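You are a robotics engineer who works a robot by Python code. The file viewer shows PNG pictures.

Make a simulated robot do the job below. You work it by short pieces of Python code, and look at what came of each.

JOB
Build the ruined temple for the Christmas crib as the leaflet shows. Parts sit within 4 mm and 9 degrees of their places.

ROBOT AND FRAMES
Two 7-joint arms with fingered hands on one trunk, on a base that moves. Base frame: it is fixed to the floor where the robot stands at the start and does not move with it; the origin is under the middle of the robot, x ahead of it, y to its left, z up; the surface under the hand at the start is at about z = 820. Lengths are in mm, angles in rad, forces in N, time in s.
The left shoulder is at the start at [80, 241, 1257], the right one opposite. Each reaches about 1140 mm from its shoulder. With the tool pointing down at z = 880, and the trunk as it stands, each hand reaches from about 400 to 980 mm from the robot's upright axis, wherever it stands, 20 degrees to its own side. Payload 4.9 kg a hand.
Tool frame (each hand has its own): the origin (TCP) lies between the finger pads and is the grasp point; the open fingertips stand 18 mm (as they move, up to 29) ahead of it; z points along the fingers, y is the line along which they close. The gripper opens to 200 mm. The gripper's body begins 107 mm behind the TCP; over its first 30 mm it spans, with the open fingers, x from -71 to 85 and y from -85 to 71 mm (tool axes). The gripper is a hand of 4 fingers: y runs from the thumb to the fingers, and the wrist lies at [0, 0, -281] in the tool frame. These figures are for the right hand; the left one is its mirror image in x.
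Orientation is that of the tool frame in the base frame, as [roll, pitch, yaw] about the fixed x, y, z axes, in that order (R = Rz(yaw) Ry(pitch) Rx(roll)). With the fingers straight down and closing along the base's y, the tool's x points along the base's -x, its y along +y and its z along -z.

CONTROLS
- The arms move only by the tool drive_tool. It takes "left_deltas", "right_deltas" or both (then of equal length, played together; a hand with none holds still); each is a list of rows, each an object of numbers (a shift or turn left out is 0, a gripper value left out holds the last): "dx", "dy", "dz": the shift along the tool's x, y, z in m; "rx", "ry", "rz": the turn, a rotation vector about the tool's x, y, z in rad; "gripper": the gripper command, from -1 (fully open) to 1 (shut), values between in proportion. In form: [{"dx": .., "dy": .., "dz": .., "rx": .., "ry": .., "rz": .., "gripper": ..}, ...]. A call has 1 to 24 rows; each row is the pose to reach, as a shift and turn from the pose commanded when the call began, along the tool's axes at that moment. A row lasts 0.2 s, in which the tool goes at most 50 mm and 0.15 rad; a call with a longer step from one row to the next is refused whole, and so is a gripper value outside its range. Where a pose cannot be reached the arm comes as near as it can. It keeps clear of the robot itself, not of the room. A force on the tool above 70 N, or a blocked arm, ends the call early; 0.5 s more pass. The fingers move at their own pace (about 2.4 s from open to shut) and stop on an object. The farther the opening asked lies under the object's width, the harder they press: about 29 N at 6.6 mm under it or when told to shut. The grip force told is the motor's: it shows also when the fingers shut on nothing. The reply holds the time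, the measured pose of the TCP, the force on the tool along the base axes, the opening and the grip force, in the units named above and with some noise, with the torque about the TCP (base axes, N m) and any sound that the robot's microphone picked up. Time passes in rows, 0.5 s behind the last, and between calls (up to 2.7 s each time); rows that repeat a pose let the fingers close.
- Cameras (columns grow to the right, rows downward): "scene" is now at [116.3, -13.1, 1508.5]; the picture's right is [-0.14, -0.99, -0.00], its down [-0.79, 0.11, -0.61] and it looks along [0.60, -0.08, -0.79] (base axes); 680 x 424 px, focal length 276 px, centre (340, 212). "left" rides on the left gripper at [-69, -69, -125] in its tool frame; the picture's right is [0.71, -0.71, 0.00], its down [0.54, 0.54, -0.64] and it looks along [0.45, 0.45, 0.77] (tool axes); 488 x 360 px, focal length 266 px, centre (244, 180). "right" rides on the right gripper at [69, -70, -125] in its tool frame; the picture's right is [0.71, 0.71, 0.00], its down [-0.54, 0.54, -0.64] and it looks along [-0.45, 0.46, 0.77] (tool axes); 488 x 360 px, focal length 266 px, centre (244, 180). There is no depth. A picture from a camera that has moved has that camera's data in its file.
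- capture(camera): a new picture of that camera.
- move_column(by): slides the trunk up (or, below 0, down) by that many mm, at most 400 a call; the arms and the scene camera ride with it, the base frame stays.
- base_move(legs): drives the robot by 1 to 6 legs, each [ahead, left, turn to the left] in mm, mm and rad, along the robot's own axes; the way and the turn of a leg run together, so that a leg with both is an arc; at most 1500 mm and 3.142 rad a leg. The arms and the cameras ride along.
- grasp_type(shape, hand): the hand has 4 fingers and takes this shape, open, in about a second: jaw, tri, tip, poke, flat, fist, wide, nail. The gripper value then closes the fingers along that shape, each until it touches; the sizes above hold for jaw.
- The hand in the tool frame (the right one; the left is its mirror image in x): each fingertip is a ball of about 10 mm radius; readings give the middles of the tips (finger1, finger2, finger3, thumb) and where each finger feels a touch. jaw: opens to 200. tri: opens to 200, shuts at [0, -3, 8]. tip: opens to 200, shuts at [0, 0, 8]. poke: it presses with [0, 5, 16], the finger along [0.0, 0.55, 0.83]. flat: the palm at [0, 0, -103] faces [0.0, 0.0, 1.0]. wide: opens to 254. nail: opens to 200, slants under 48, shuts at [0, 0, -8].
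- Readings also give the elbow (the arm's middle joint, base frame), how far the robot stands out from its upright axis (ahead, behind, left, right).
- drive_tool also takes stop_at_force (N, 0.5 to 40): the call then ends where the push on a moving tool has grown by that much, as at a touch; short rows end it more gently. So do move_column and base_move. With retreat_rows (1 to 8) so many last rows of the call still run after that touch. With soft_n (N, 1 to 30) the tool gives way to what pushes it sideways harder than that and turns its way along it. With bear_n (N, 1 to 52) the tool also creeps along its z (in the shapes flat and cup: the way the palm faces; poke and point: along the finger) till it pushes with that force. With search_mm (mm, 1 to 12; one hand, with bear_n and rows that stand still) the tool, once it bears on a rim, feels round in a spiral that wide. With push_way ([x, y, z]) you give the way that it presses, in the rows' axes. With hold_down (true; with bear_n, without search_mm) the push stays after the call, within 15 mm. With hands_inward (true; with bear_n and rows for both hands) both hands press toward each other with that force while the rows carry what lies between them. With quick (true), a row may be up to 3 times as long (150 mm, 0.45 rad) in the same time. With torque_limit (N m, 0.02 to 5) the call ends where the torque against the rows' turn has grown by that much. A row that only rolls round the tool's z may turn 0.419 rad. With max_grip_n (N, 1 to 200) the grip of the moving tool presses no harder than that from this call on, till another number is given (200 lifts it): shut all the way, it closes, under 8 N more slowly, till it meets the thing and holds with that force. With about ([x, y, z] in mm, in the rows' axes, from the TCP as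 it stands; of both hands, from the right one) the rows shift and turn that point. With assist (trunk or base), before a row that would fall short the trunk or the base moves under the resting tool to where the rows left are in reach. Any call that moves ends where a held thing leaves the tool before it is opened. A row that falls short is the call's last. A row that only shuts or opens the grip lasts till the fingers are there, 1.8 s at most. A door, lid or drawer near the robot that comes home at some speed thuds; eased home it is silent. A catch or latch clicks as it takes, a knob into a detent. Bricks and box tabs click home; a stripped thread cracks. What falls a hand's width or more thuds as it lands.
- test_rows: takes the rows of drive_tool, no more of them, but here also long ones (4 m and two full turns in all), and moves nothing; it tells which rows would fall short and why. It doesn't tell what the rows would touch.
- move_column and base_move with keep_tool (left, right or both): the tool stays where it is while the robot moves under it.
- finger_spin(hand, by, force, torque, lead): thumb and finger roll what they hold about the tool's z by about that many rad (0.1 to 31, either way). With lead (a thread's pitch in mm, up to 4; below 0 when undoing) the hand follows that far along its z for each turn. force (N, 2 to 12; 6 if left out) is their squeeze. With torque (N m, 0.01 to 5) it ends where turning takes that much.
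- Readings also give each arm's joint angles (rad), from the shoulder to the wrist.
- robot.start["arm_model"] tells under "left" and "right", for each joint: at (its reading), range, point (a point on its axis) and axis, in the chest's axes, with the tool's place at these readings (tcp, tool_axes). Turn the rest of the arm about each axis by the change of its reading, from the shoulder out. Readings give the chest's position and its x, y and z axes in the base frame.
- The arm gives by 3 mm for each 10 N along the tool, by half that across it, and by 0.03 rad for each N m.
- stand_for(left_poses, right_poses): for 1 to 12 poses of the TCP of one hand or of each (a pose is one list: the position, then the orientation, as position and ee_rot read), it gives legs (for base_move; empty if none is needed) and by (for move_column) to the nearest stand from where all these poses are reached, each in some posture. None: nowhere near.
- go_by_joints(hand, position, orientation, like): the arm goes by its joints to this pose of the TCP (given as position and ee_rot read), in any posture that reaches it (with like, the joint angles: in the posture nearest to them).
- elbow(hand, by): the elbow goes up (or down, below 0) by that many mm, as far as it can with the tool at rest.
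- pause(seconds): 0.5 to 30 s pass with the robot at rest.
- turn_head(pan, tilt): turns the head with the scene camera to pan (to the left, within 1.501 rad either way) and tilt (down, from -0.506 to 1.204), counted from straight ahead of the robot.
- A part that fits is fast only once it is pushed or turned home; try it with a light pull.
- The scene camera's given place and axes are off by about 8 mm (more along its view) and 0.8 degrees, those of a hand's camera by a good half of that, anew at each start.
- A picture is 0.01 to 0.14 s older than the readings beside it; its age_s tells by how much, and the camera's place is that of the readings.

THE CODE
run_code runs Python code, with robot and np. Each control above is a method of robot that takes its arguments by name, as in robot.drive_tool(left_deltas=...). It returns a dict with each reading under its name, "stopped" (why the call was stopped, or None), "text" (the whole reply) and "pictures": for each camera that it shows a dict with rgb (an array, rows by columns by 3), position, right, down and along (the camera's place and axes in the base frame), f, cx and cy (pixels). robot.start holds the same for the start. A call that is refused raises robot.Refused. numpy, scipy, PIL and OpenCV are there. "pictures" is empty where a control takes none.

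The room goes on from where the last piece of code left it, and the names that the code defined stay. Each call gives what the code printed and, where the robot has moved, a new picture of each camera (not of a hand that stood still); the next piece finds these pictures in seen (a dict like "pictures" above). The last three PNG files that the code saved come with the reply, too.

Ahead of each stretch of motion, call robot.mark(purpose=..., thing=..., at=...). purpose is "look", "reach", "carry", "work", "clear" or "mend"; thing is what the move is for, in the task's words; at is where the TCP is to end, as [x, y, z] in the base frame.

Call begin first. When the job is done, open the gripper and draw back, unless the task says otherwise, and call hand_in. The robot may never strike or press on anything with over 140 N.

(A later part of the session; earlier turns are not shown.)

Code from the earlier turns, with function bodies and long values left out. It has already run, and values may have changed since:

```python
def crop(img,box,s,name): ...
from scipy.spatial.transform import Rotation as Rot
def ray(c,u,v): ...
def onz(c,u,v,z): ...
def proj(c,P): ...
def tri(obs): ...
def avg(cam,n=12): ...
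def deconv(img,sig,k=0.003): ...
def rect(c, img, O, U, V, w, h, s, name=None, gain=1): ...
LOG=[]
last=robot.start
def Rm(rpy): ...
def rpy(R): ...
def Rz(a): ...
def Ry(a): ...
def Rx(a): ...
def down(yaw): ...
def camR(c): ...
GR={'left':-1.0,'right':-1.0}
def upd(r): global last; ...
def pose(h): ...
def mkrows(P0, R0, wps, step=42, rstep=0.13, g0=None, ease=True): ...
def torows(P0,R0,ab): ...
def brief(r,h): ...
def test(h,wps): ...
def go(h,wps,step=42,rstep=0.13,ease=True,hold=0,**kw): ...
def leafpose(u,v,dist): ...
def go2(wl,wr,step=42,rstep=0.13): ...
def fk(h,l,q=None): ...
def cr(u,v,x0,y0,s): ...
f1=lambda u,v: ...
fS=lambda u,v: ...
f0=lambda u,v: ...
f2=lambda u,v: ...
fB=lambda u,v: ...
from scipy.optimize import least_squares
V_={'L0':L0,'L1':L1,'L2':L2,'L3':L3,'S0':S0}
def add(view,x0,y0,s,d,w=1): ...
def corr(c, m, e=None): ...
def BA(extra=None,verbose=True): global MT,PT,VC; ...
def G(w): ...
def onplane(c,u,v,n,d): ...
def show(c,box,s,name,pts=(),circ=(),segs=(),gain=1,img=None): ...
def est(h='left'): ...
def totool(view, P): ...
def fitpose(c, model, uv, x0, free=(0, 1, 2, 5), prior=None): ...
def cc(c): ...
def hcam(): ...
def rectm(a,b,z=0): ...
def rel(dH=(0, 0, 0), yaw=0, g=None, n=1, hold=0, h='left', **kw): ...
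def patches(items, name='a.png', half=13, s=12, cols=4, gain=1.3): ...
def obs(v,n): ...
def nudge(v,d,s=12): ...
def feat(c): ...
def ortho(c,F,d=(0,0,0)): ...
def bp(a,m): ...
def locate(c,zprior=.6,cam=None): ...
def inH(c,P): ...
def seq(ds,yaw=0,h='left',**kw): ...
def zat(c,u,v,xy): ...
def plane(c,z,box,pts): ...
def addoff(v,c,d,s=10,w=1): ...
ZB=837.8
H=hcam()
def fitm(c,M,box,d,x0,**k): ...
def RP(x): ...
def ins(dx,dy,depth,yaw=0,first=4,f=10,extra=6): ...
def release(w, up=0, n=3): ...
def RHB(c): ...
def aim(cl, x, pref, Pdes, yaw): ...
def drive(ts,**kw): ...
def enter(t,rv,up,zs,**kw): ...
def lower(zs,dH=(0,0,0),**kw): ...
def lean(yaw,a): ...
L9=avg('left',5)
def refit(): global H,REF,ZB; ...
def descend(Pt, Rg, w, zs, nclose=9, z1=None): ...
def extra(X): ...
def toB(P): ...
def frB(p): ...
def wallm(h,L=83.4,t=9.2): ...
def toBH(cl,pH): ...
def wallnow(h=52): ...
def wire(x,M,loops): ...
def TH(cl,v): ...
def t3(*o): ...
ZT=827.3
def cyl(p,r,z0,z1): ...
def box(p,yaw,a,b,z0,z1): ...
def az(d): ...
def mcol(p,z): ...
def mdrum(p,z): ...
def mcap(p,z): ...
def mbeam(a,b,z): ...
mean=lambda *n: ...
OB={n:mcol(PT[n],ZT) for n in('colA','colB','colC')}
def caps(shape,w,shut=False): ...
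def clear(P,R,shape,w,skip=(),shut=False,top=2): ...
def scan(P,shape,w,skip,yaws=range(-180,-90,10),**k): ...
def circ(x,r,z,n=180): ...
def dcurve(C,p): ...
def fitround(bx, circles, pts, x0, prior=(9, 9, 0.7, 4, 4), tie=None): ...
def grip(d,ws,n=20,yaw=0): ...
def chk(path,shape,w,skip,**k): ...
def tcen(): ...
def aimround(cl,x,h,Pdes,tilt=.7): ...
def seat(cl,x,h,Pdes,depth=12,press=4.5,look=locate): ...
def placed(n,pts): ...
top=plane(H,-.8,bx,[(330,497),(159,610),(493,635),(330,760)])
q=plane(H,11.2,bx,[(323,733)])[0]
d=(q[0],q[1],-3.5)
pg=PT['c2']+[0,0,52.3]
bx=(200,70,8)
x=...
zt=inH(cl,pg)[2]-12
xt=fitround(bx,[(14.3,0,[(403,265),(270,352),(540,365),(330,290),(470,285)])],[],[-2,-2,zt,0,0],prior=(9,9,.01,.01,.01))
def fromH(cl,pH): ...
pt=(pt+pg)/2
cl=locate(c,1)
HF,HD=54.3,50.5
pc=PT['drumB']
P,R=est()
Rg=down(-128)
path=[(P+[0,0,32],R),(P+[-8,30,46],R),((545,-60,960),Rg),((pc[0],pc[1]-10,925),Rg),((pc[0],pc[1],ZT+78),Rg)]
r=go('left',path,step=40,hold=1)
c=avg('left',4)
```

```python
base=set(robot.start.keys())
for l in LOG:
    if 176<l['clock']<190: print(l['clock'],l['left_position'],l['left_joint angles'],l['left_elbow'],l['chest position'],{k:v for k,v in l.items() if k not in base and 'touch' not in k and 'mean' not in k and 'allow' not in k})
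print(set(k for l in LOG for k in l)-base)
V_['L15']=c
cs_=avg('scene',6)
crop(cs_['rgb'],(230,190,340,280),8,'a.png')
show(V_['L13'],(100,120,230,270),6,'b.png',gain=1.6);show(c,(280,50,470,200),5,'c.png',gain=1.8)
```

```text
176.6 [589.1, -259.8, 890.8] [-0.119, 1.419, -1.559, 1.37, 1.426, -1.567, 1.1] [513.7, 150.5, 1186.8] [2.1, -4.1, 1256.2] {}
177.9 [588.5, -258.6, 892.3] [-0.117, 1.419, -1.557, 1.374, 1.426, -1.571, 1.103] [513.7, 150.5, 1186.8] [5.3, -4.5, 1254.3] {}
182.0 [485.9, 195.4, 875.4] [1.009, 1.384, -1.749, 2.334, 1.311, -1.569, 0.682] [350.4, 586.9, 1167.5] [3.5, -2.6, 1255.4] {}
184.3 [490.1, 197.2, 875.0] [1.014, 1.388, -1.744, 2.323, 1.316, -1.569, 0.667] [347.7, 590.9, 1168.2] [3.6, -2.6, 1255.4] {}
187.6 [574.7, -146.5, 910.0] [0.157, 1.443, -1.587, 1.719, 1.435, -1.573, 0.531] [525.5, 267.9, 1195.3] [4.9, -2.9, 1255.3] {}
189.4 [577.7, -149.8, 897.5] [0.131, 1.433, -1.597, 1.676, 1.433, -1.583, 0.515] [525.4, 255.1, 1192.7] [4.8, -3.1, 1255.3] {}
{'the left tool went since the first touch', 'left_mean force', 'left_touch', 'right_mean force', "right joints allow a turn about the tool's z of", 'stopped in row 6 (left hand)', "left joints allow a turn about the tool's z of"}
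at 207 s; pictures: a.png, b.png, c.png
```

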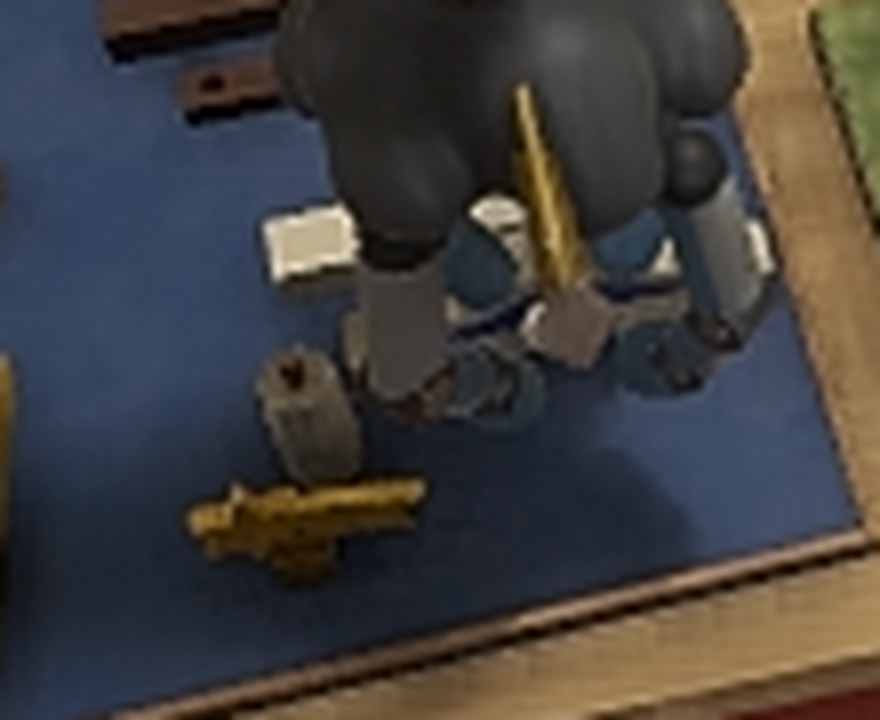

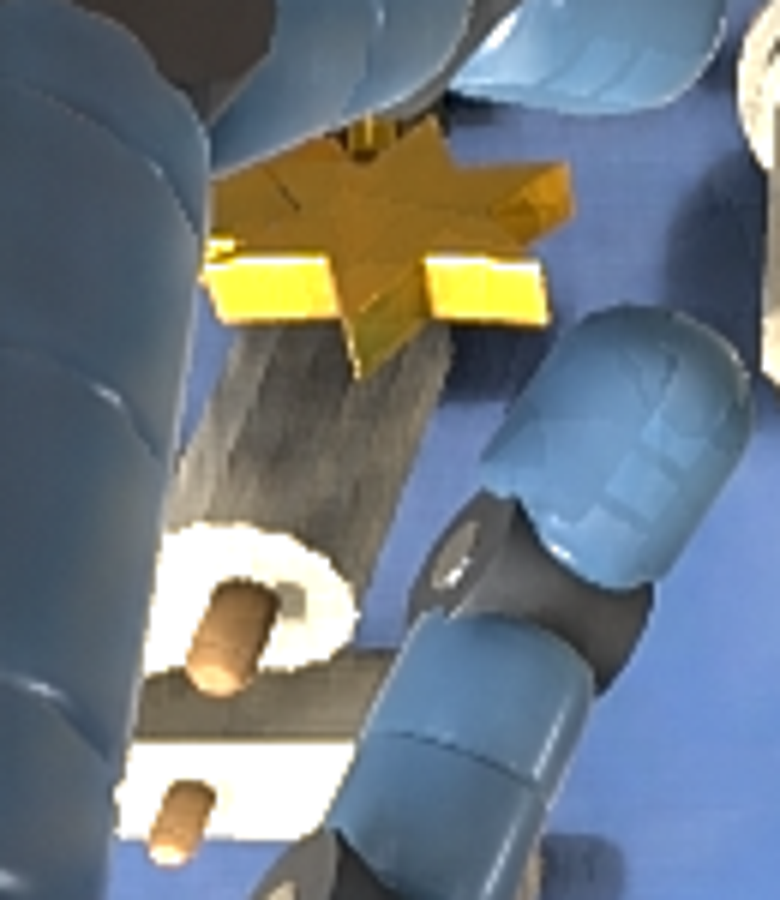

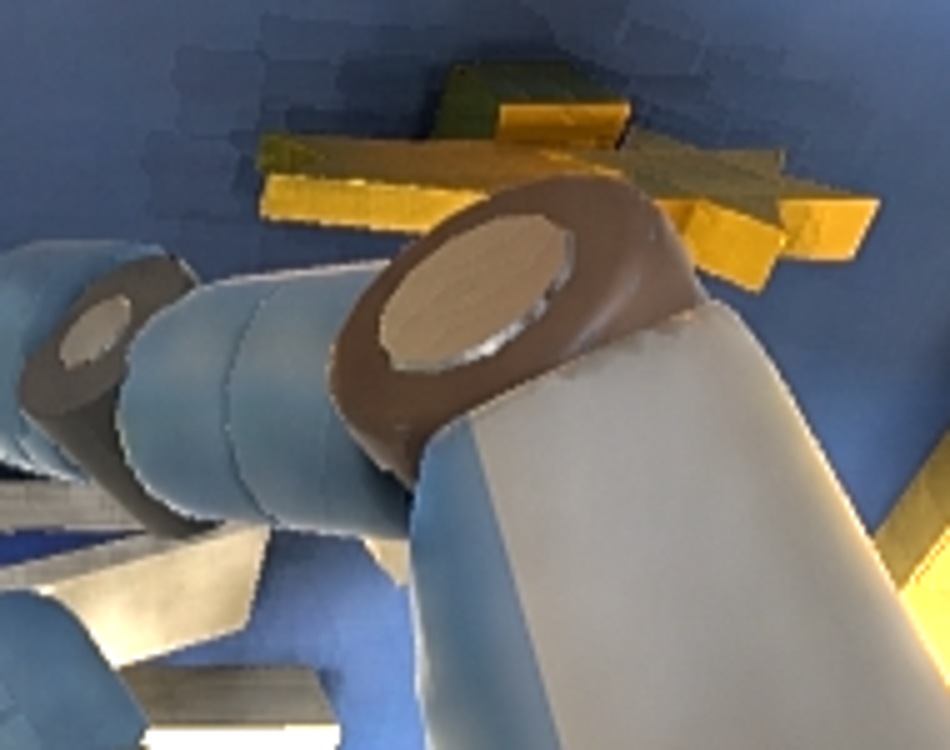

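```python
refit()
pd=onz(VC['L13'],*cr(216,678,100,120,6),888.4);print(pd,onz(corr(cs_,MT['S']),*cr(293,367,230,190,8),888.4))
print('star',plane(VC['L13'],876,(100,120,6),[(360,378)]),tri([(VC['L13'],)+cr(360,378,100,120,6),(cc(c),)+cr(763,291,280,50,5)]))
PT['drumB2']=pd;OB['drumB']=mdrum(pd,ZT)
scan([*pd[:2],ZT+48],'jaw',43,('drumB',),yaws=range(-170,-85,7))
```

```text
L [-1.157  4.575 -1.203  0.467 -0.171  0.031] sd [0.44  0.802 0.981 0.07  0.08  0.072]
S [-1.74  -3.852 -1.828 -0.046 -0.065  0.647] sd [2.658 2.749 2.055 0.184 0.174 0.114]
L0 [-0.011 -0.454  0.686 -0.007  0.009  0.003] rms 0.17 []
L1 [ 0.214  0.494  1.246 -0.012 -0.033  0.025] rms 0.41 [('red3', [-0.2, 1.0]), ('red4', [0.5, 1.3]), ('st2', [-0.9, 0.1]), ('pA4', [-1.2, 0.6])]
L10 [ 0.473 -0.148 -0.542 -0.013  0.001 -0.015] rms 0.46 []
L11 [-0.119 -0.749 -0.858  0.018  0.013  0.014] rms 0.28 []
L12 [-0.318  0.313 -0.282  0.003  0.004  0.002] rms 0.04 []
L13 [-0.254 -0.589 -0.305 -0.005  0.004 -0.003] rms 0.05 []
L14 [ 0.144  0.172  0.117  0.001 -0.002  0.001] rms 0.02 []
L2 [-0.249  0.327  0.853 -0.008 -0.009  0.013] rms 0.13 []
L3 [ 0.258 -0.017  0.635 -0.006 -0.006  0.014] rms 0.37 [('red1', [-1.5, 0.0]), ('st1', [-1.1, 0.2])]
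L4 [-0.04  -0.137  0.132  0.     0.007 -0.004] rms 0.54 [('st2', [-0.5, -1.4])]
L5 [-1.049 -0.33  -0.593  0.016 -0.016 -0.02 ] rms 0.22 []
L7 [ 0.291  0.845 -0.879  0.019  0.001 -0.002] rms 0.14 []
L8 [ 0.22  -0.435 -0.761 -0.011  0.027 -0.021] rms 0.23 []
L9 [ 0.235  0.73   0.94   0.013 -0.004 -0.011] rms 0.36 []
S0 [ 0.054  0.03   0.066  0.002 -0.    -0.002] rms 0.31 [('capB', [-1.2, -0.6])]
[538.716 127.646 888.4  ] [538.016 126.878 888.4  ]
star [[502.934 143.152 876.   ]] (array([497.68 , 145.42 , 882.891]), [array([0.3, 1.2]), array([-0.3, -1.1])])
[(-170, (-11.7, 'comet')), (-163, (-12.4, 'comet')), (-156, (-11.3, 'comet')), (-149, (-11.5, 'comet')), (-142, (-11.3, 'comet')), (-135, (-9.1, 'comet')), (-128, (-6.6, 'comet')), (-121, (-8.5, 'comet')), (-114, (-10.9, 'comet')), (-107, (-10.9, 'comet')), (-100, (-11.5, 'comet')), (-93, (-11.6, 'comet')), (-86, (-11.2, 'comet'))]
at 207 s; pictures: none, as the robot has not moved
```

```python
cd=Rz(98)[:,0];cc0=np.array([500,128,0.])
def comet_pts(o,dirv,z):
    n=np.cross([0,0,1],dirv);P=[]
    for s in np.arange(-40,36,2.):
        top=55-.55*abs(s-17) if s>0 else 46+.35*s
        P+=[o*[1,1,0]+dirv*s+n*t+[0,0,z+h] for t in(-4.5,4.5) for h in np.arange(20,top,3).tolist()+[top]]
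    return np.vstack([P,box(o,az(dirv),21,21,z,z+20)])
OB['comet']=comet_pts(cc0,cd,ZT)
scan([*pd[:2],ZT+47],'tip',44,('drumB',),yaws=range(-195,-150,6))
scan([*pd[:2],ZT+47],'tip',26,('drumB',),yaws=range(-195,-150,6),shut=True)
scan([*PT['c1'][:2],ZB+HF+44],'tip',44,('colA*',),yaws=range(-160,-90,8),shut=True)
```

```text
[(-195, (8.8, 'comet')), (-189, (12.1, 'comet')), (-183, (15.5, 'comet')), (-177, (17.4, 'ped')), (-171, (14.4, 'ped')), (-165, (11.6, 'ped')), (-159, (9.2, 'ped')), (-153, (7.2, 'ped'))]
[(-195, (11.3, 'comet')), (-189, (14.0, 'comet')), (-183, (16.7, 'comet')), (-177, (18.3, 'ped')), (-171, (16.3, 'ped')), (-165, (14.3, 'ped')), (-159, (12.6, 'ped')), (-153, (9.2, 'comet'))]
[(-160, (-3.5, 'pierL')), (-152, (10.2, 'pierL')), (-144, (22.8, 'pierL')), (-136, (35.3, 'pierL')), (-128, (40.2, 'pierL')), (-120, (31.8, 'pierL')), (-112, (24.3, 'pierL')), (-104, (14.3, 'drumA*')), (-96, (-0.8, 'drumA*'))]
at 207 s; pictures: none, as the robot has not moved
```

```python
robot.mark(purpose='reach',thing='second upper drum',at=[float(pd[0]),float(pd[1]),ZT+47])
P,R=est();Rg=down(-179)
r=go('left',[(P+[0,20,28],down(-136)),((pd[0],pd[1],945),Rg)],step=35)
r=upd(robot.grasp_type(shape='tip',hand='left'));GR['left']=-1
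c=avg('left',4);V_['L16']=c;print(inH(cc(c),pd));show(c,(150,30,350,200),5,'b.png',gain=1.3,pts=[proj(cc(c),pd)])
r=descend([pd[0],pd[1],ZT+47],Rg,48,[48,38,24,10,2,0],nclose=10)
c=avg('left',4);show(c,(200,90,290,200),8,'a.png',gain=1.3,pts=[proj(cc(c),pd)]);print(inH(cc(c),pd))
```

```text
t 209.3 stop None left [538.1, 128.1, 943.2] [   0.15    0.52 -178.85] F [0.2, 0.2, 0.4] T [0.01, -0.01, 0.03] w 42.4 g 0.1 {}
[ -0.31    2.473 -54.851]
t 213.8 stop None left [536.9, 127.1, 874.6] [  -0.15    0.   -179.14] F [-1.0, -0.2, -0.4] T [0.02, -0.03, 0.01] w 46.5 g 0.0 {}
[[-145.1, -0.1, -12.4], [0.4, 33.8, 7.6], [146.1, -0.3, -13.3], [0.2, -33.9, 8.3]] [537.161 127.834 874.211]
[-1.243  0.895 14.553]
at 214 s; pictures: scene, left, b.png, a.png
```

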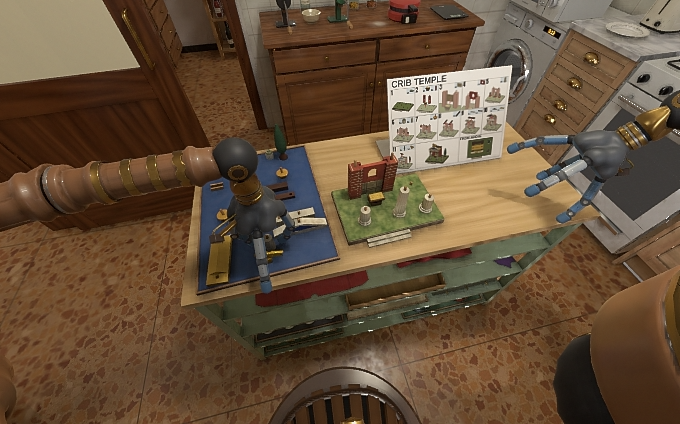

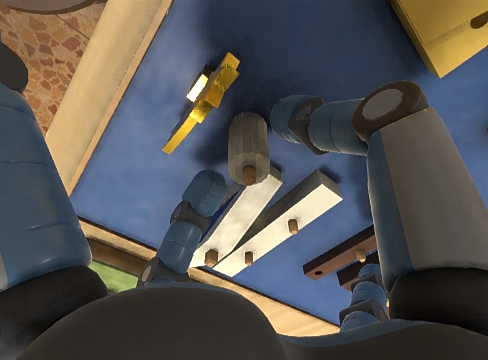

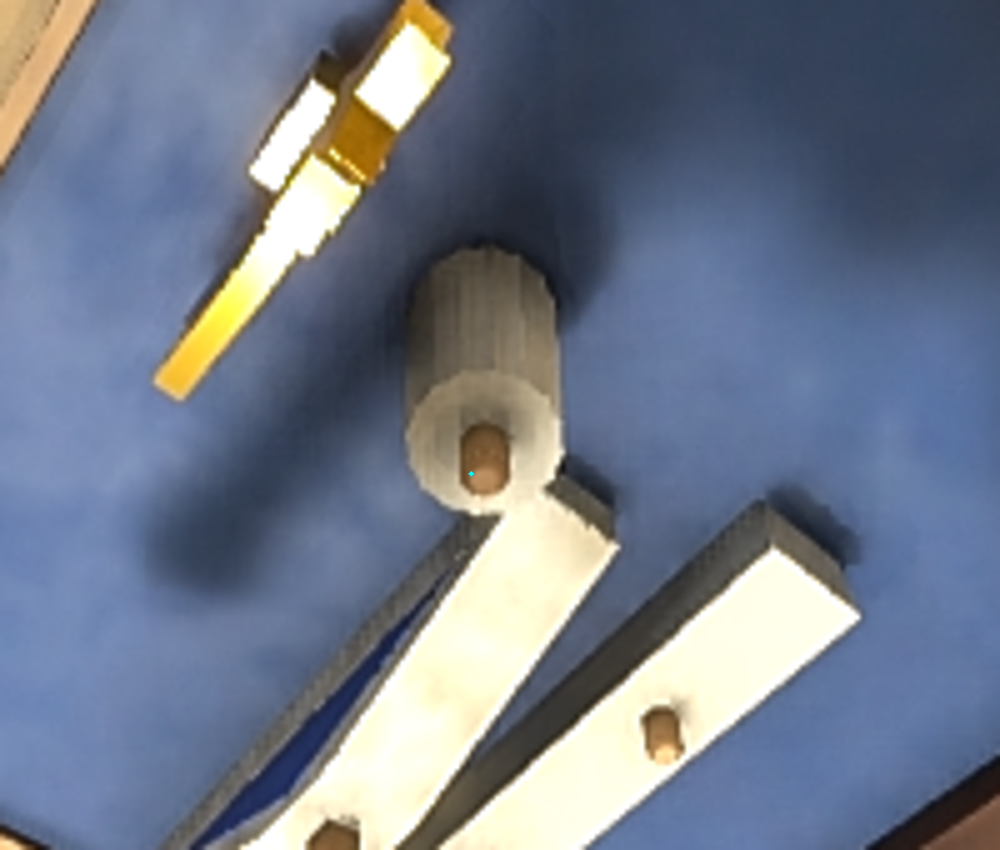

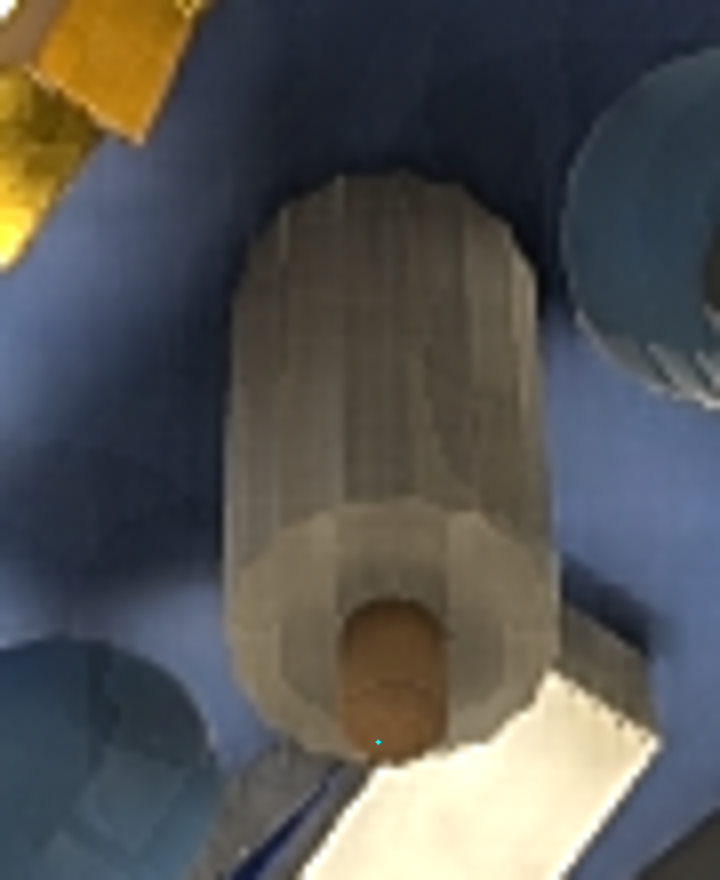

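```python
bx=(200,90,8);V_['L17']=c
q=plane(H,14.3,bx,[(394,735)])[0];print(q)
d=(q[0],q[1],0);r=seq([d+(G(44),),d+(G(37),),d+(G(32),),d+(1,),d+(1,)],max_grip_n=22);assert r['left_grasp_force']>12
pg=PT['c1']+[0,0,HF-1];robot.mark(purpose='carry',thing='second upper drum',at=[float(pg[0]),float(pg[1]),ZB+98])
P,R=est();Rg=down(-128)
path=[(P+[0,0,55],R),(P+[5,-30,98],down(-170)),((562,-60,982),Rg),((pg[0]-3,pg[1]+12,980),Rg),((pg[0],pg[1],973),Rg),((pg[0],pg[1],962),Rg)]
assert chk(path,'tip',26,('drumB',),shut=True)>5
r=go('left',path,step=36,hold=1)
c=avg('left',4);cl=locate(c,1);print(inH(cl,pg),est()[0]);show(c,(200,70,290,200),8,'a.png',gain=1.3,pts=[proj(cl,pg)])
```

```text
[-1.711 -0.198 14.3  ]
t 215.8 stop None left [538.7, 128.1, 873.3] [  -0.15    0.   -179.14] F [0.6, 0.3, 0.9] T [-0.01, -0.02, 0.02] w 35.0 g 22.2 {'left_mean force': [0.02, -0.03, -0.04], 'left_touch': [None, [1.3, 10.5, 3.7], None, [-0.6, -15.9, 4.5]], 'right_mean force': [-0.24, 0.08, 0.24]}
least room (19.3, 'comet', [539.0, 128.0, 879.0])
t 218.9 stop None left [580.2, -148.8, 959.4] [  -0.38   -0.11 -128.32] F [1.2, 0.2, -0.8] T [-0.04, -0.01, 0.03] w 33.2 g 22.6 {'left_touch': [None, [1.1, 11.0, 5.0], None, [-0.3, -15.0, 4.8]]}
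locate [ 0.67 -0.87 -1.92] n 33258 ncc 0.91
[  0.889  -2.54  -52.266] [ 579.207 -148.516  960.805]
at 219 s; pictures: scene, left, a.png
```

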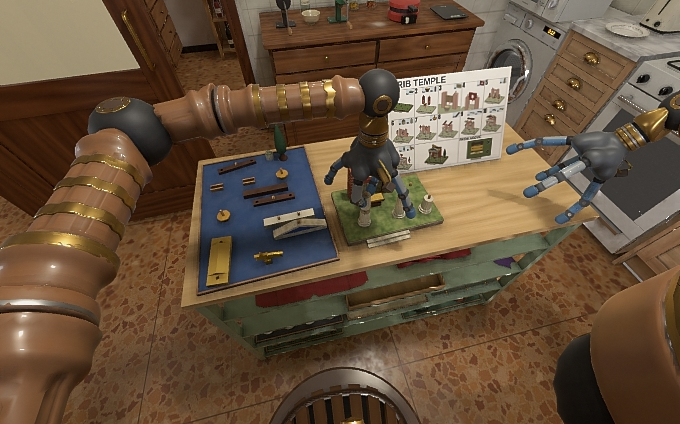

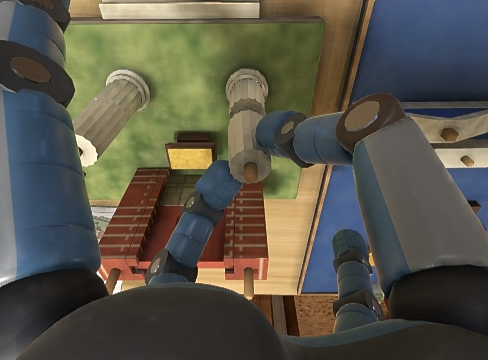

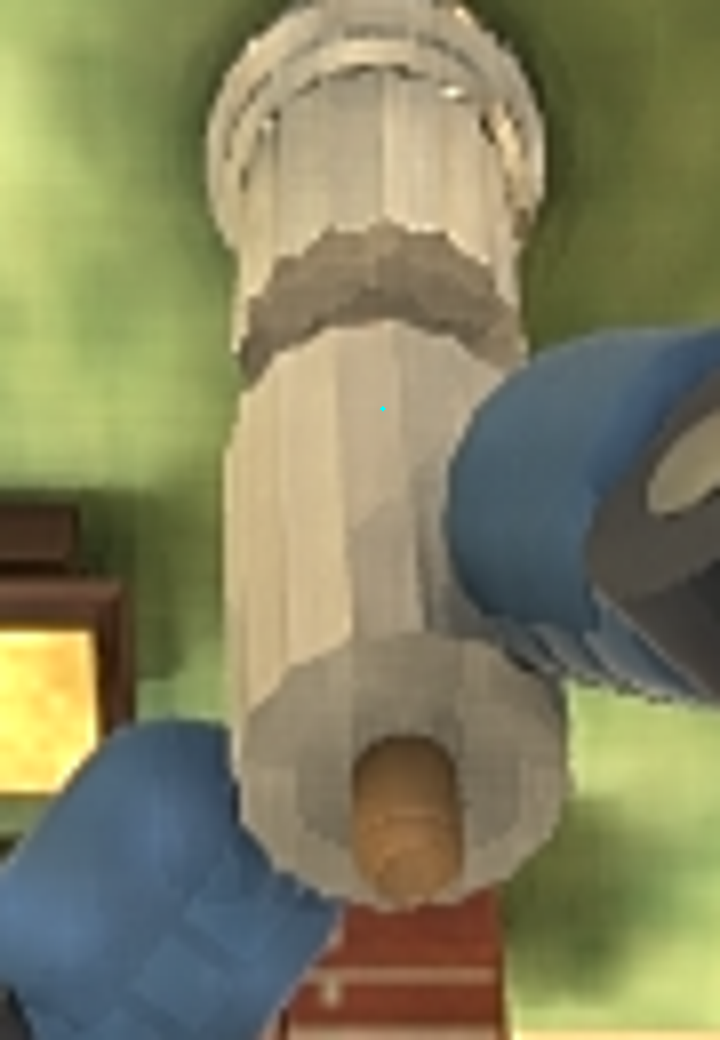

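```python
bx=(200,70,8)
def tcen2():
    T=last['left_touch'];a,b=np.array(T[1]),np.array(T[3]);m=(a+b)/2;return -m[2],np.array([-m[0],m[1]])
x=fitround(bx,[(12.7,0,[(420,632),(240,770),(573,775),(300,880),(500,885)]),(14.3,-HD,[(388,319),(262,368),(490,360),(228,450)])],[(11,(409,872))],[0,0,4.5,0,0],prior=(9,9,1.5,4,4),tie=tcen2())
zt=inH(cl,pg)[2]-11
xt=fitround(bx,[(14.3,0,[(385,222),(328,226),(442,230),(280,258),(490,265),(243,305)])],[],[0,-2,zt,0,0],prior=(9,9,.01,.01,.01));print(inH(cl,pg))
pt=fromH(cl,xt[:3]+[0,0,11]);print(pt-pg);pt=(pt+pg)/2
robot.mark(purpose='work',thing='second drum onto the column foot',at=[float(pg[0]),float(pg[1]),ZB+98])
ok=seat(cl,x,HD,pt,depth=11,press=3.5)
c=avg('left',3);cl=locate(c,1);print(inH(cl,pg),x[:3]+RP(x)@[0,0,-HD]);show(c,(200,70,290,200),4,'a.png',gain=1.3)
```

```text
fit [-1.17 -2.08  2.93  2.25  0.06  0.  ] res [-0.2 -0.9 -0.4 -0.6 -0.1 -0.2  0.2 -0.3 -0.2  0.4 -0.4 -0.6  0.2]
fit [  0.67  -2.01 -63.27   0.    -0.     0.  ] res [-0.3  0.3  0.2 -0.2 -0.   0.1]
[  0.889  -2.54  -52.266]
[ 0.551 -0.153 -0.003]
shift [ 2.06 -1.01 -4.75] turn [-1.41  0.08  0.  ]
t 220.1 stop None left [575.3, -151.4, 954.2] [  -1.41   -0.06 -128.15] F [0.2, -0.3, -0.2] T [-0.03, -0.01, -0.03] w 33.2 g 22.0 {'left_mean force': [0.38, -0.24, -0.39], 'left_touch': [None, [0.9, 11.5, 5.2], None, [0.3, -15.3, 4.4]], 'right_mean force': [-0.15, 0.24, 0.17]}
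t 221.4 stop None left [575.9, -151.3, 945.0] [  -1.47    0.   -128.15] F [-0.3, -0.2, 1.5] T [0.01, 0.05, -0.01] w 33.2 g 21.7 {'left_mean force': [0.25, 0.59, 1.72], 'left_touch': [None, [1.1, 11.9, 4.3], None, [-0.2, -14.8, 5.2]], 'right_mean force': [0.21, 0.08, 0.0]}
[ 575.525 -150.334  945.238]
locate [ 0.28 -1.01 -0.18] n 31479 ncc 0.89
[ -2.283   0.254 -37.105] [ -1.216  -0.095 -47.535]
at 221 s; pictures: scene, left, a.png
```

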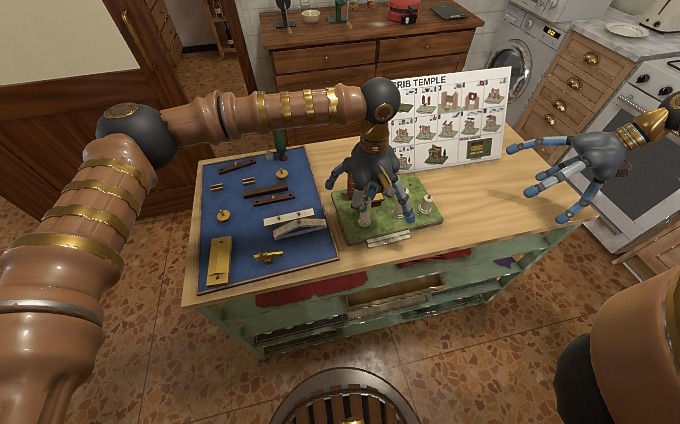

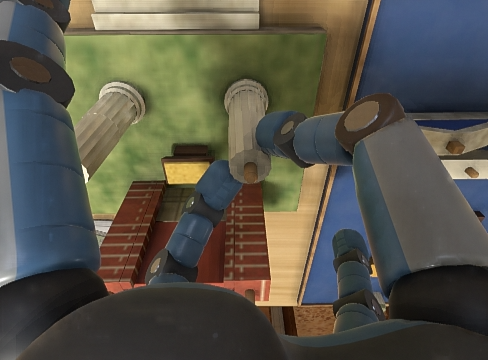

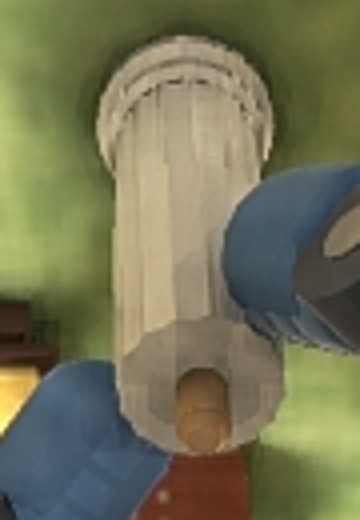

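```python
r=lower([-2,-3.5,-3.5])
placed('drumB',mdrum(PT['c1'],ZB+HF))
show(V_['L11'],(50,100,200,230),6,'a.png',gain=1.3);show(L9,(10,5,130,125),7,'b.png',gain=1.3)
```

```text
t 222.1 stop None left [574.7, -151.0, 944.1] [  -1.47   -0.06 -128.2 ] F [-1.1, 0.4, 8.3] T [0.02, 0.03, 0.0] w 33.5 g 21.5 {'left_touch': [None, [1.1, 10.9, 5.0], None, [0.6, -15.0, 4.9]]}
at 222 s; pictures: scene, a.png, b.png
```

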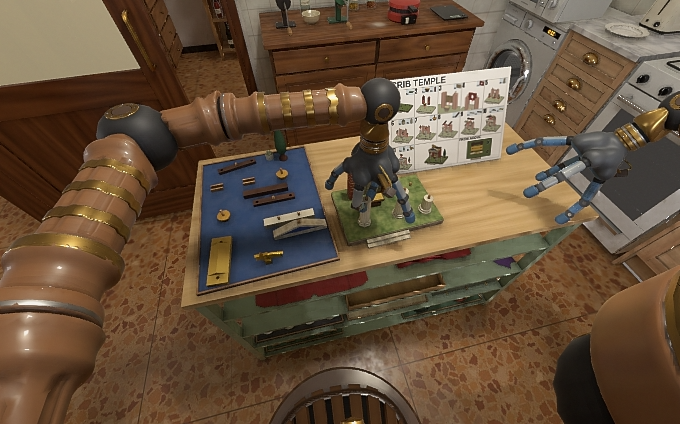

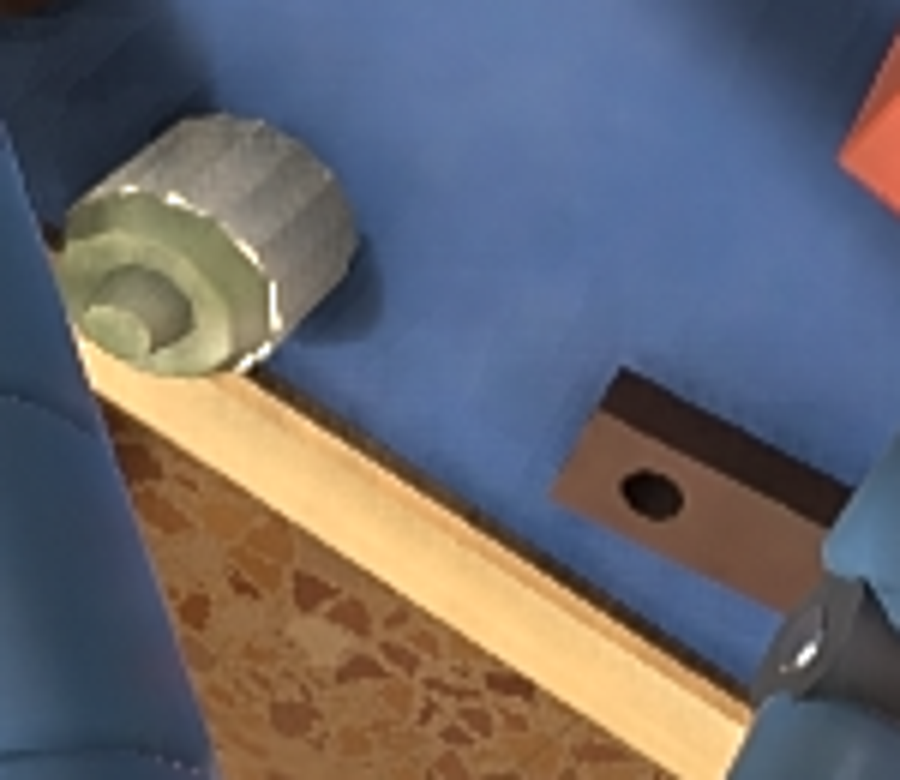

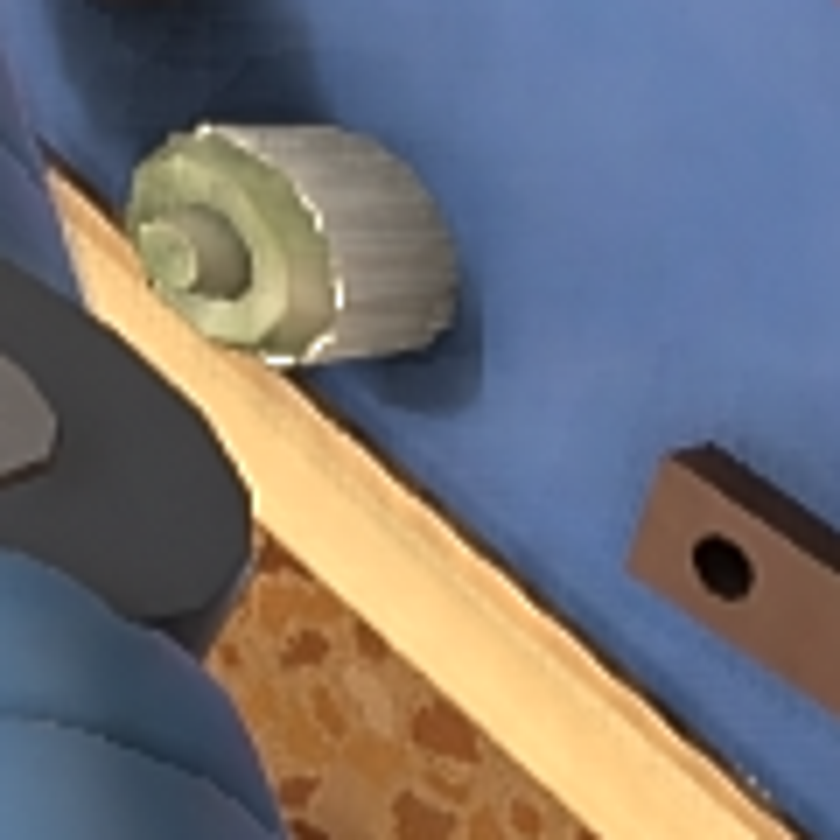

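```python
bA=(50,100,6);bB=(10,5,7)
print('rim',plane(VC['L11'],ZT,bA,[(265,368),(745,695)]),plane(VC['L11'],ZT+3,bA,[(245,375),(745,715)]))
obsS=[(VC['L11'],bA,[(215,113),(300,150),(352,215),(357,250)],[(125,188),(175,195),(245,245),(277,310),(258,360)]),(VC['L9'],bB,[(330,126),(410,170),(458,260),(440,330)],[(205,128),(275,170),(320,220),(340,295),(315,350)])]
def res(v):
    o=[];a=np.linspace(0,2*np.pi,73)
    for c_,b_,lo,hi in obsS:
        for ps,z,rr in((lo,ZT,v[2]),(hi,v[3],v[2])):
            C=proj(c_,np.c_[v[0]+rr*np.cos(a),v[1]+rr*np.sin(a),a*0+z]);o+=[dcurve(C,np.array(cr(*p,*b_))) for p in ps]
    return o
s=least_squares(res,[927,131,14,850]);print(s.x,s.fun.round(1));ps=s.x[:2];hs=s.x[3]-ZT
OB['stub']=np.vstack([cyl(ps,14,ZT,ZT+hs+4),cyl(ps,5,ZT,ZT+33)])
out=[]
for yaw in range(-260,-20,10):
    for a in(-25,-20,-15,15,20,25):
        R_=lean(yaw,a);P_=np.r_[ps,ZT+15]-R_[:,2]*7.5
        lowtip=min((P_+R_@[sg*123,0,4])[2] for sg in(1,-1))-13
        m=min(clear(P_,R_,'tip',46,('stub',),top=1)[0],clear(P_,R_,'tip',28,('stub',),shut=True,top=1)[0])
        if m[0]>3: out.append((yaw,a,m,round(lowtip-ZT),[(P_+R_@[sg*123,0,4]).round().tolist() for sg in(1,-1) if (P_+R_@[sg*123,0,4])[2]<P_[2]]))
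for o in out: print(o)
```

```text
rim [[949.95  147.089 827.3  ]
 [940.607 237.482 827.3  ]] [[950.572 145.786 830.3  ]
 [941.346 239.248 830.3  ]]
[927.027 130.947  14.126 848.887] [ 0.4 -0.9 -0.5 -0.1 -0.2  0.1 -0.6 -1.  -0.8  0.1  0.8  1.5  0.7 -0.1 -0.3  0.8  0.8  0. ]
(-240, 15, (5.1, 'beamB'), -26, [[867.0, 235.0, 814.0]])
(-240, 20, (4.5, 'beamB'), -37, [[869.0, 232.0, 804.0]])
(-240, 25, (4.2, 'beamB'), -47, [[871.0, 229.0, 793.0]])
(-150, -25, (3.6, 'beamB'), -47, [[1025.0, 187.0, 793.0]])
(-150, -20, (4.0, 'beamB'), -37, [[1028.0, 189.0, 804.0]])
(-150, -15, (3.3, 'capA'), -26, [[1031.0, 191.0, 814.0]])
(-140, -25, (4.1, 'cyp'), -47, [[1014.0, 204.0, 793.0]])
(-140, -20, (4.8, 'cyp'), -37, [[1016.0, 206.0, 804.0]])
(-140, -15, (6.0, 'cyp'), -26, [[1019.0, 208.0, 814.0]])
(-60, -25, (4.2, 'beamB'), -47, [[871.0, 229.0, 793.0]])
(-60, -20, (4.5, 'beamB'), -37, [[869.0, 232.0, 804.0]])
(-60, -15, (5.1, 'beamB'), -26, [[867.0, 235.0, 814.0]])
at 222 s; pictures: none, as the robot has not moved
```

```python
u=proj(VC['S0'],[916,84,890])+np.array([-18,-78])/4;print(zat(VC['S0'],*u,np.array([916,84.])))
print('cyp base',plane(VC['L5'],ZT,(120,100,5),[(754,765),(858,760),(805,729)]),plane(VC['L3'],ZT,(60,0,4),[(645,900),(713,897),(679,873)]))
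print([ (z,(np.linalg.norm(onz(VC['L5'],*a,z)-onz(VC['L5'],*b,z))/2).round(1),((onz(VC['L5'],*a,z)+onz(VC['L5'],*b,z))/2).round(1)) for z,a,b in[(890,proj(VC['L5'],[916,84,880])+np.array([-54,10])/4,proj(VC['L5'],[916,84,880])+np.array([56,10])/4)]])
res_=[]
for la in range(70,150,10):
  for th in(8,10,12,14,16):
    for yaw in range(-170,-80,6):
        R_=Rot.from_rotvec(np.radians(th)*np.array([-np.sin(np.radians(la)),np.cos(np.radians(la)),0])).as_matrix()@down(yaw)
        P_=np.r_[ps,ZT+18.5]-R_[:,2]*7.5
        m=clear(P_,R_,'jaw',42,('stub',),top=1)[0];low=min((P_+R_@np.array(v))[2] for v in[(32,0,8),(-32,0,8),(0,32,8),(0,-32,8)])-12.5-ZT
        wr=P_-R_[:,2]*281;res_.append((m,la,th,yaw,round(low,1),round(np.linalg.norm(wr-[80,241,1257]))))
for o in sorted(res_,reverse=True)[:14]: print(o)
```

```text
(np.float64(969.7), np.float64(0.5))
cyp base [[903.774  73.712 827.3  ]
 [930.8    90.99  827.3  ]
 [907.893  96.368 827.3  ]] [[907.958  69.534 827.3  ]
 [927.851  94.5   827.3  ]
 [905.478  94.454 827.3  ]]
[(890, np.float64(18.3), array([908.9,  93.1, 890. ]))]
((4.8, 'cyp'), 120, 8, -146, np.float64(1.1), 840)
((4.6, 'cyp'), 130, 8, -146, np.float64(1.1), 835)
((4.5, 'cyp'), 110, 8, -146, np.float64(1.2), 846)
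((4.3, 'beamB'), 100, 10, -146, np.float64(0.4), 850)
((4.2, 'cyp'), 100, 8, -146, np.float64(1.4), 852)
((4.1, 'cyp'), 130, 10, -146, np.float64(-0.0), 828)
((4.1, 'beamB'), 110, 10, -146, np.float64(0.1), 842)
((4.0, 'cyp'), 90, 10, -146, np.float64(0.9), 859)
((4.0, 'beamB'), 120, 10, -146, np.float64(-0.0), 834)
((3.9, 'cyp'), 90, 8, -146, np.float64(1.8), 859)
((3.7, 'cyp'), 80, 12, -146, np.float64(0.7), 869)
((3.7, 'cyp'), 80, 10, -146, np.float64(1.5), 867)
((3.6, 'cyp'), 80, 8, -146, np.float64(2.3), 866)
((3.6, 'beamB'), 90, 12, -146, np.float64(-0.0), 858)
at 222 s; pictures: none, as the robot has not moved
```

```python
pcy=np.array([917.3,82.3]);OB['cyp']=np.vstack([cyl(pcy,rr,z,z+7.5) for z,rr in zip(np.arange(ZT,ZT+142,7.5),[16,12,10,13,18,19.5,20,20,19.5,18.5,17.5,16,14.5,13,11,9,7,5,3])])
def leanto(la,th,yaw): return Rot.from_rotvec(np.radians(th)*np.array([-np.sin(np.radians(la)),np.cos(np.radians(la)),0])).as_matrix()@down(yaw)
RT=leanto(115,8,-146);PTg=np.r_[ps,ZT+18.5]-RT[:,2]*7.5
hov=PTg-RT[:,2]*150+[-4,8,0]
test('left',[(hov,RT),(PTg,RT)])
robot.mark(purpose='clear',thing='second upper drum',at=[575,-151,990])
r=release(44,4)
robot.mark(purpose='reach',thing='broken column top',at=PTg.tolist())
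P,R=est()
path=[(P+[0,0,35],R),(P+[0,35,70],R),((680,40,1025),down(-135)),(hov+[-40,0,12],RT),(hov,RT)]
assert chk(path,'tip',44,('drumB*',))>5
r=go('left',path,step=42)
r=upd(robot.grasp_type(shape='jaw',hand='left'));GR['left']=-1
c=avg('left',4);V_['L18']=c;show(c,(150,20,350,200),6,'a.png',gain=1.3,pts=[proj(cc(c),np.r_[ps,859.3]),proj(cc(c),np.r_[pcy,969.7])])
```

```text
every row is in reach
left fingertips at the last pose, as now bent (base frame): [[828.0, 66.0, 848.0], [938.0, 119.0, 849.0], [1023.0, 197.0, 842.0], [915.0, 151.0, 842.0]]
t 223.4 stop None left [576.8, -150.2, 943.4] [  -1.47   -0.06 -128.2 ] F [0.1, 0.2, -0.1] T [-0.01, -0.01, 0.01] w 43.5 g 0.1 {}
least room (33.2, 'colA*', [577.0, -150.0, 949.0])
t 226.8 stop None left [908.2, 162.0, 1005.9] [   7.71   -1.38 -146.08] F [0.3, -0.1, -0.1] T [0.02, 0.01, 0.01] w 44.1 g 0.0 {}
at 228 s; pictures: scene, left, a.png
```

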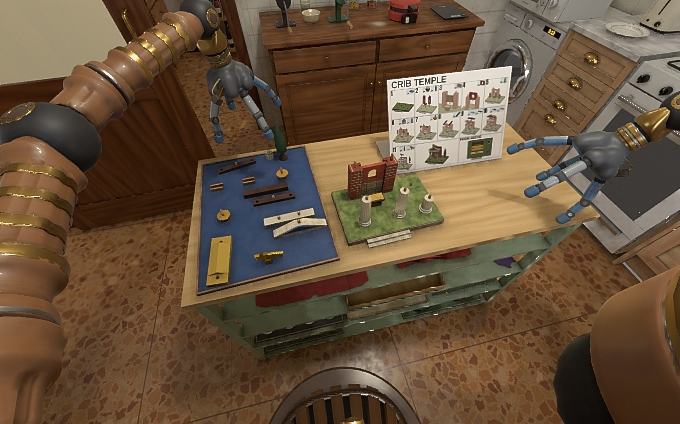

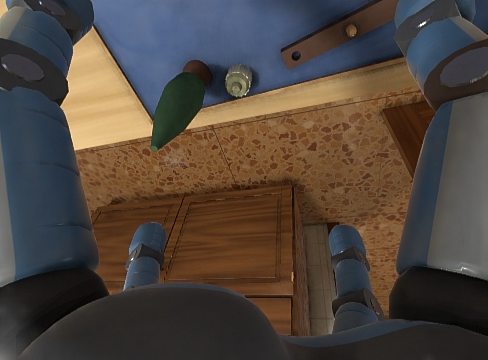

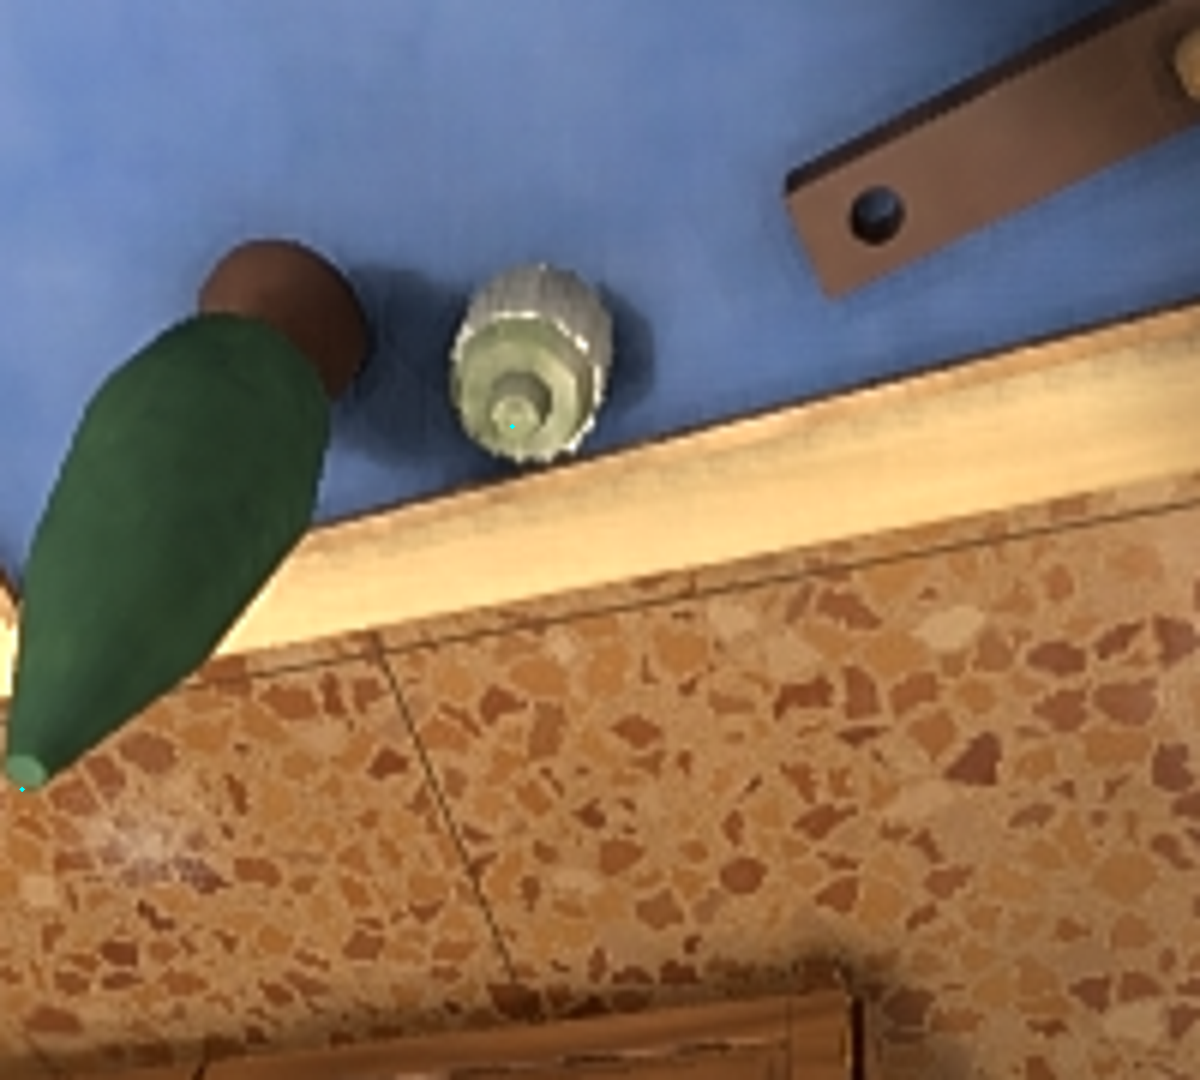

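```python
q=plane(cc(c),859.3,(150,20,6),[(514,412)])[0];print(q,plane(cc(c),969.7,(150,20,6),[(27,772)]),plane(cc(c),PT['bBh2'][2],(150,20,6),[(877,216)]),PT['bBh2'])
ps2=(q[:2]+ps)/2;PTg=np.r_[ps2,ZT+18.5]-RT[:,2]*7.5
P,R=est();A=PTg-RT[:,2]*36+[0,2,0]
ab=[(P+(A-P)*t,RT,G(42)) for t in list(np.linspace(0,.45,10)[1:])+[.6,.75,.88,.96,1,1]]
print(min(clear(a[0],RT,'jaw',42,('stub',),top=1)[0] for a in ab))
r=upd(robot.drive_tool(left_deltas=torows(P,R,ab)));GR['left']=G(42);brief(r,'left');print(r['left_fingertips'],est()[0],A)
c=avg('left',4);show(c,(130,60,330,230),6,'a.png',gain=1.3,pts=[proj(cc(c),np.r_[ps2,859.3])])
```

```text
[924.452 131.817 859.3  ] [[914.687  84.214 969.7  ]] [[908.463 196.407 838.635]] [910.369 194.829 838.635]
(4.7, 'cyp')
t 231.1 stop None left [927.0, 135.5, 887.7] [   7.83   -1.2  -146.02] F [0.5, 0.8, 0.1] T [0.0, 0.01, 0.0] w 42.6 g 0.0 {}
[[-29.0, -0.2, 6.5], [-0.1, 29.0, 7.2], [28.1, 0.2, 7.7], [-0.3, -30.1, 7.3]] [926.364 136.054 888.718] [923.181 138.869 888.877]
at 231 s; pictures: scene, left, a.png
```

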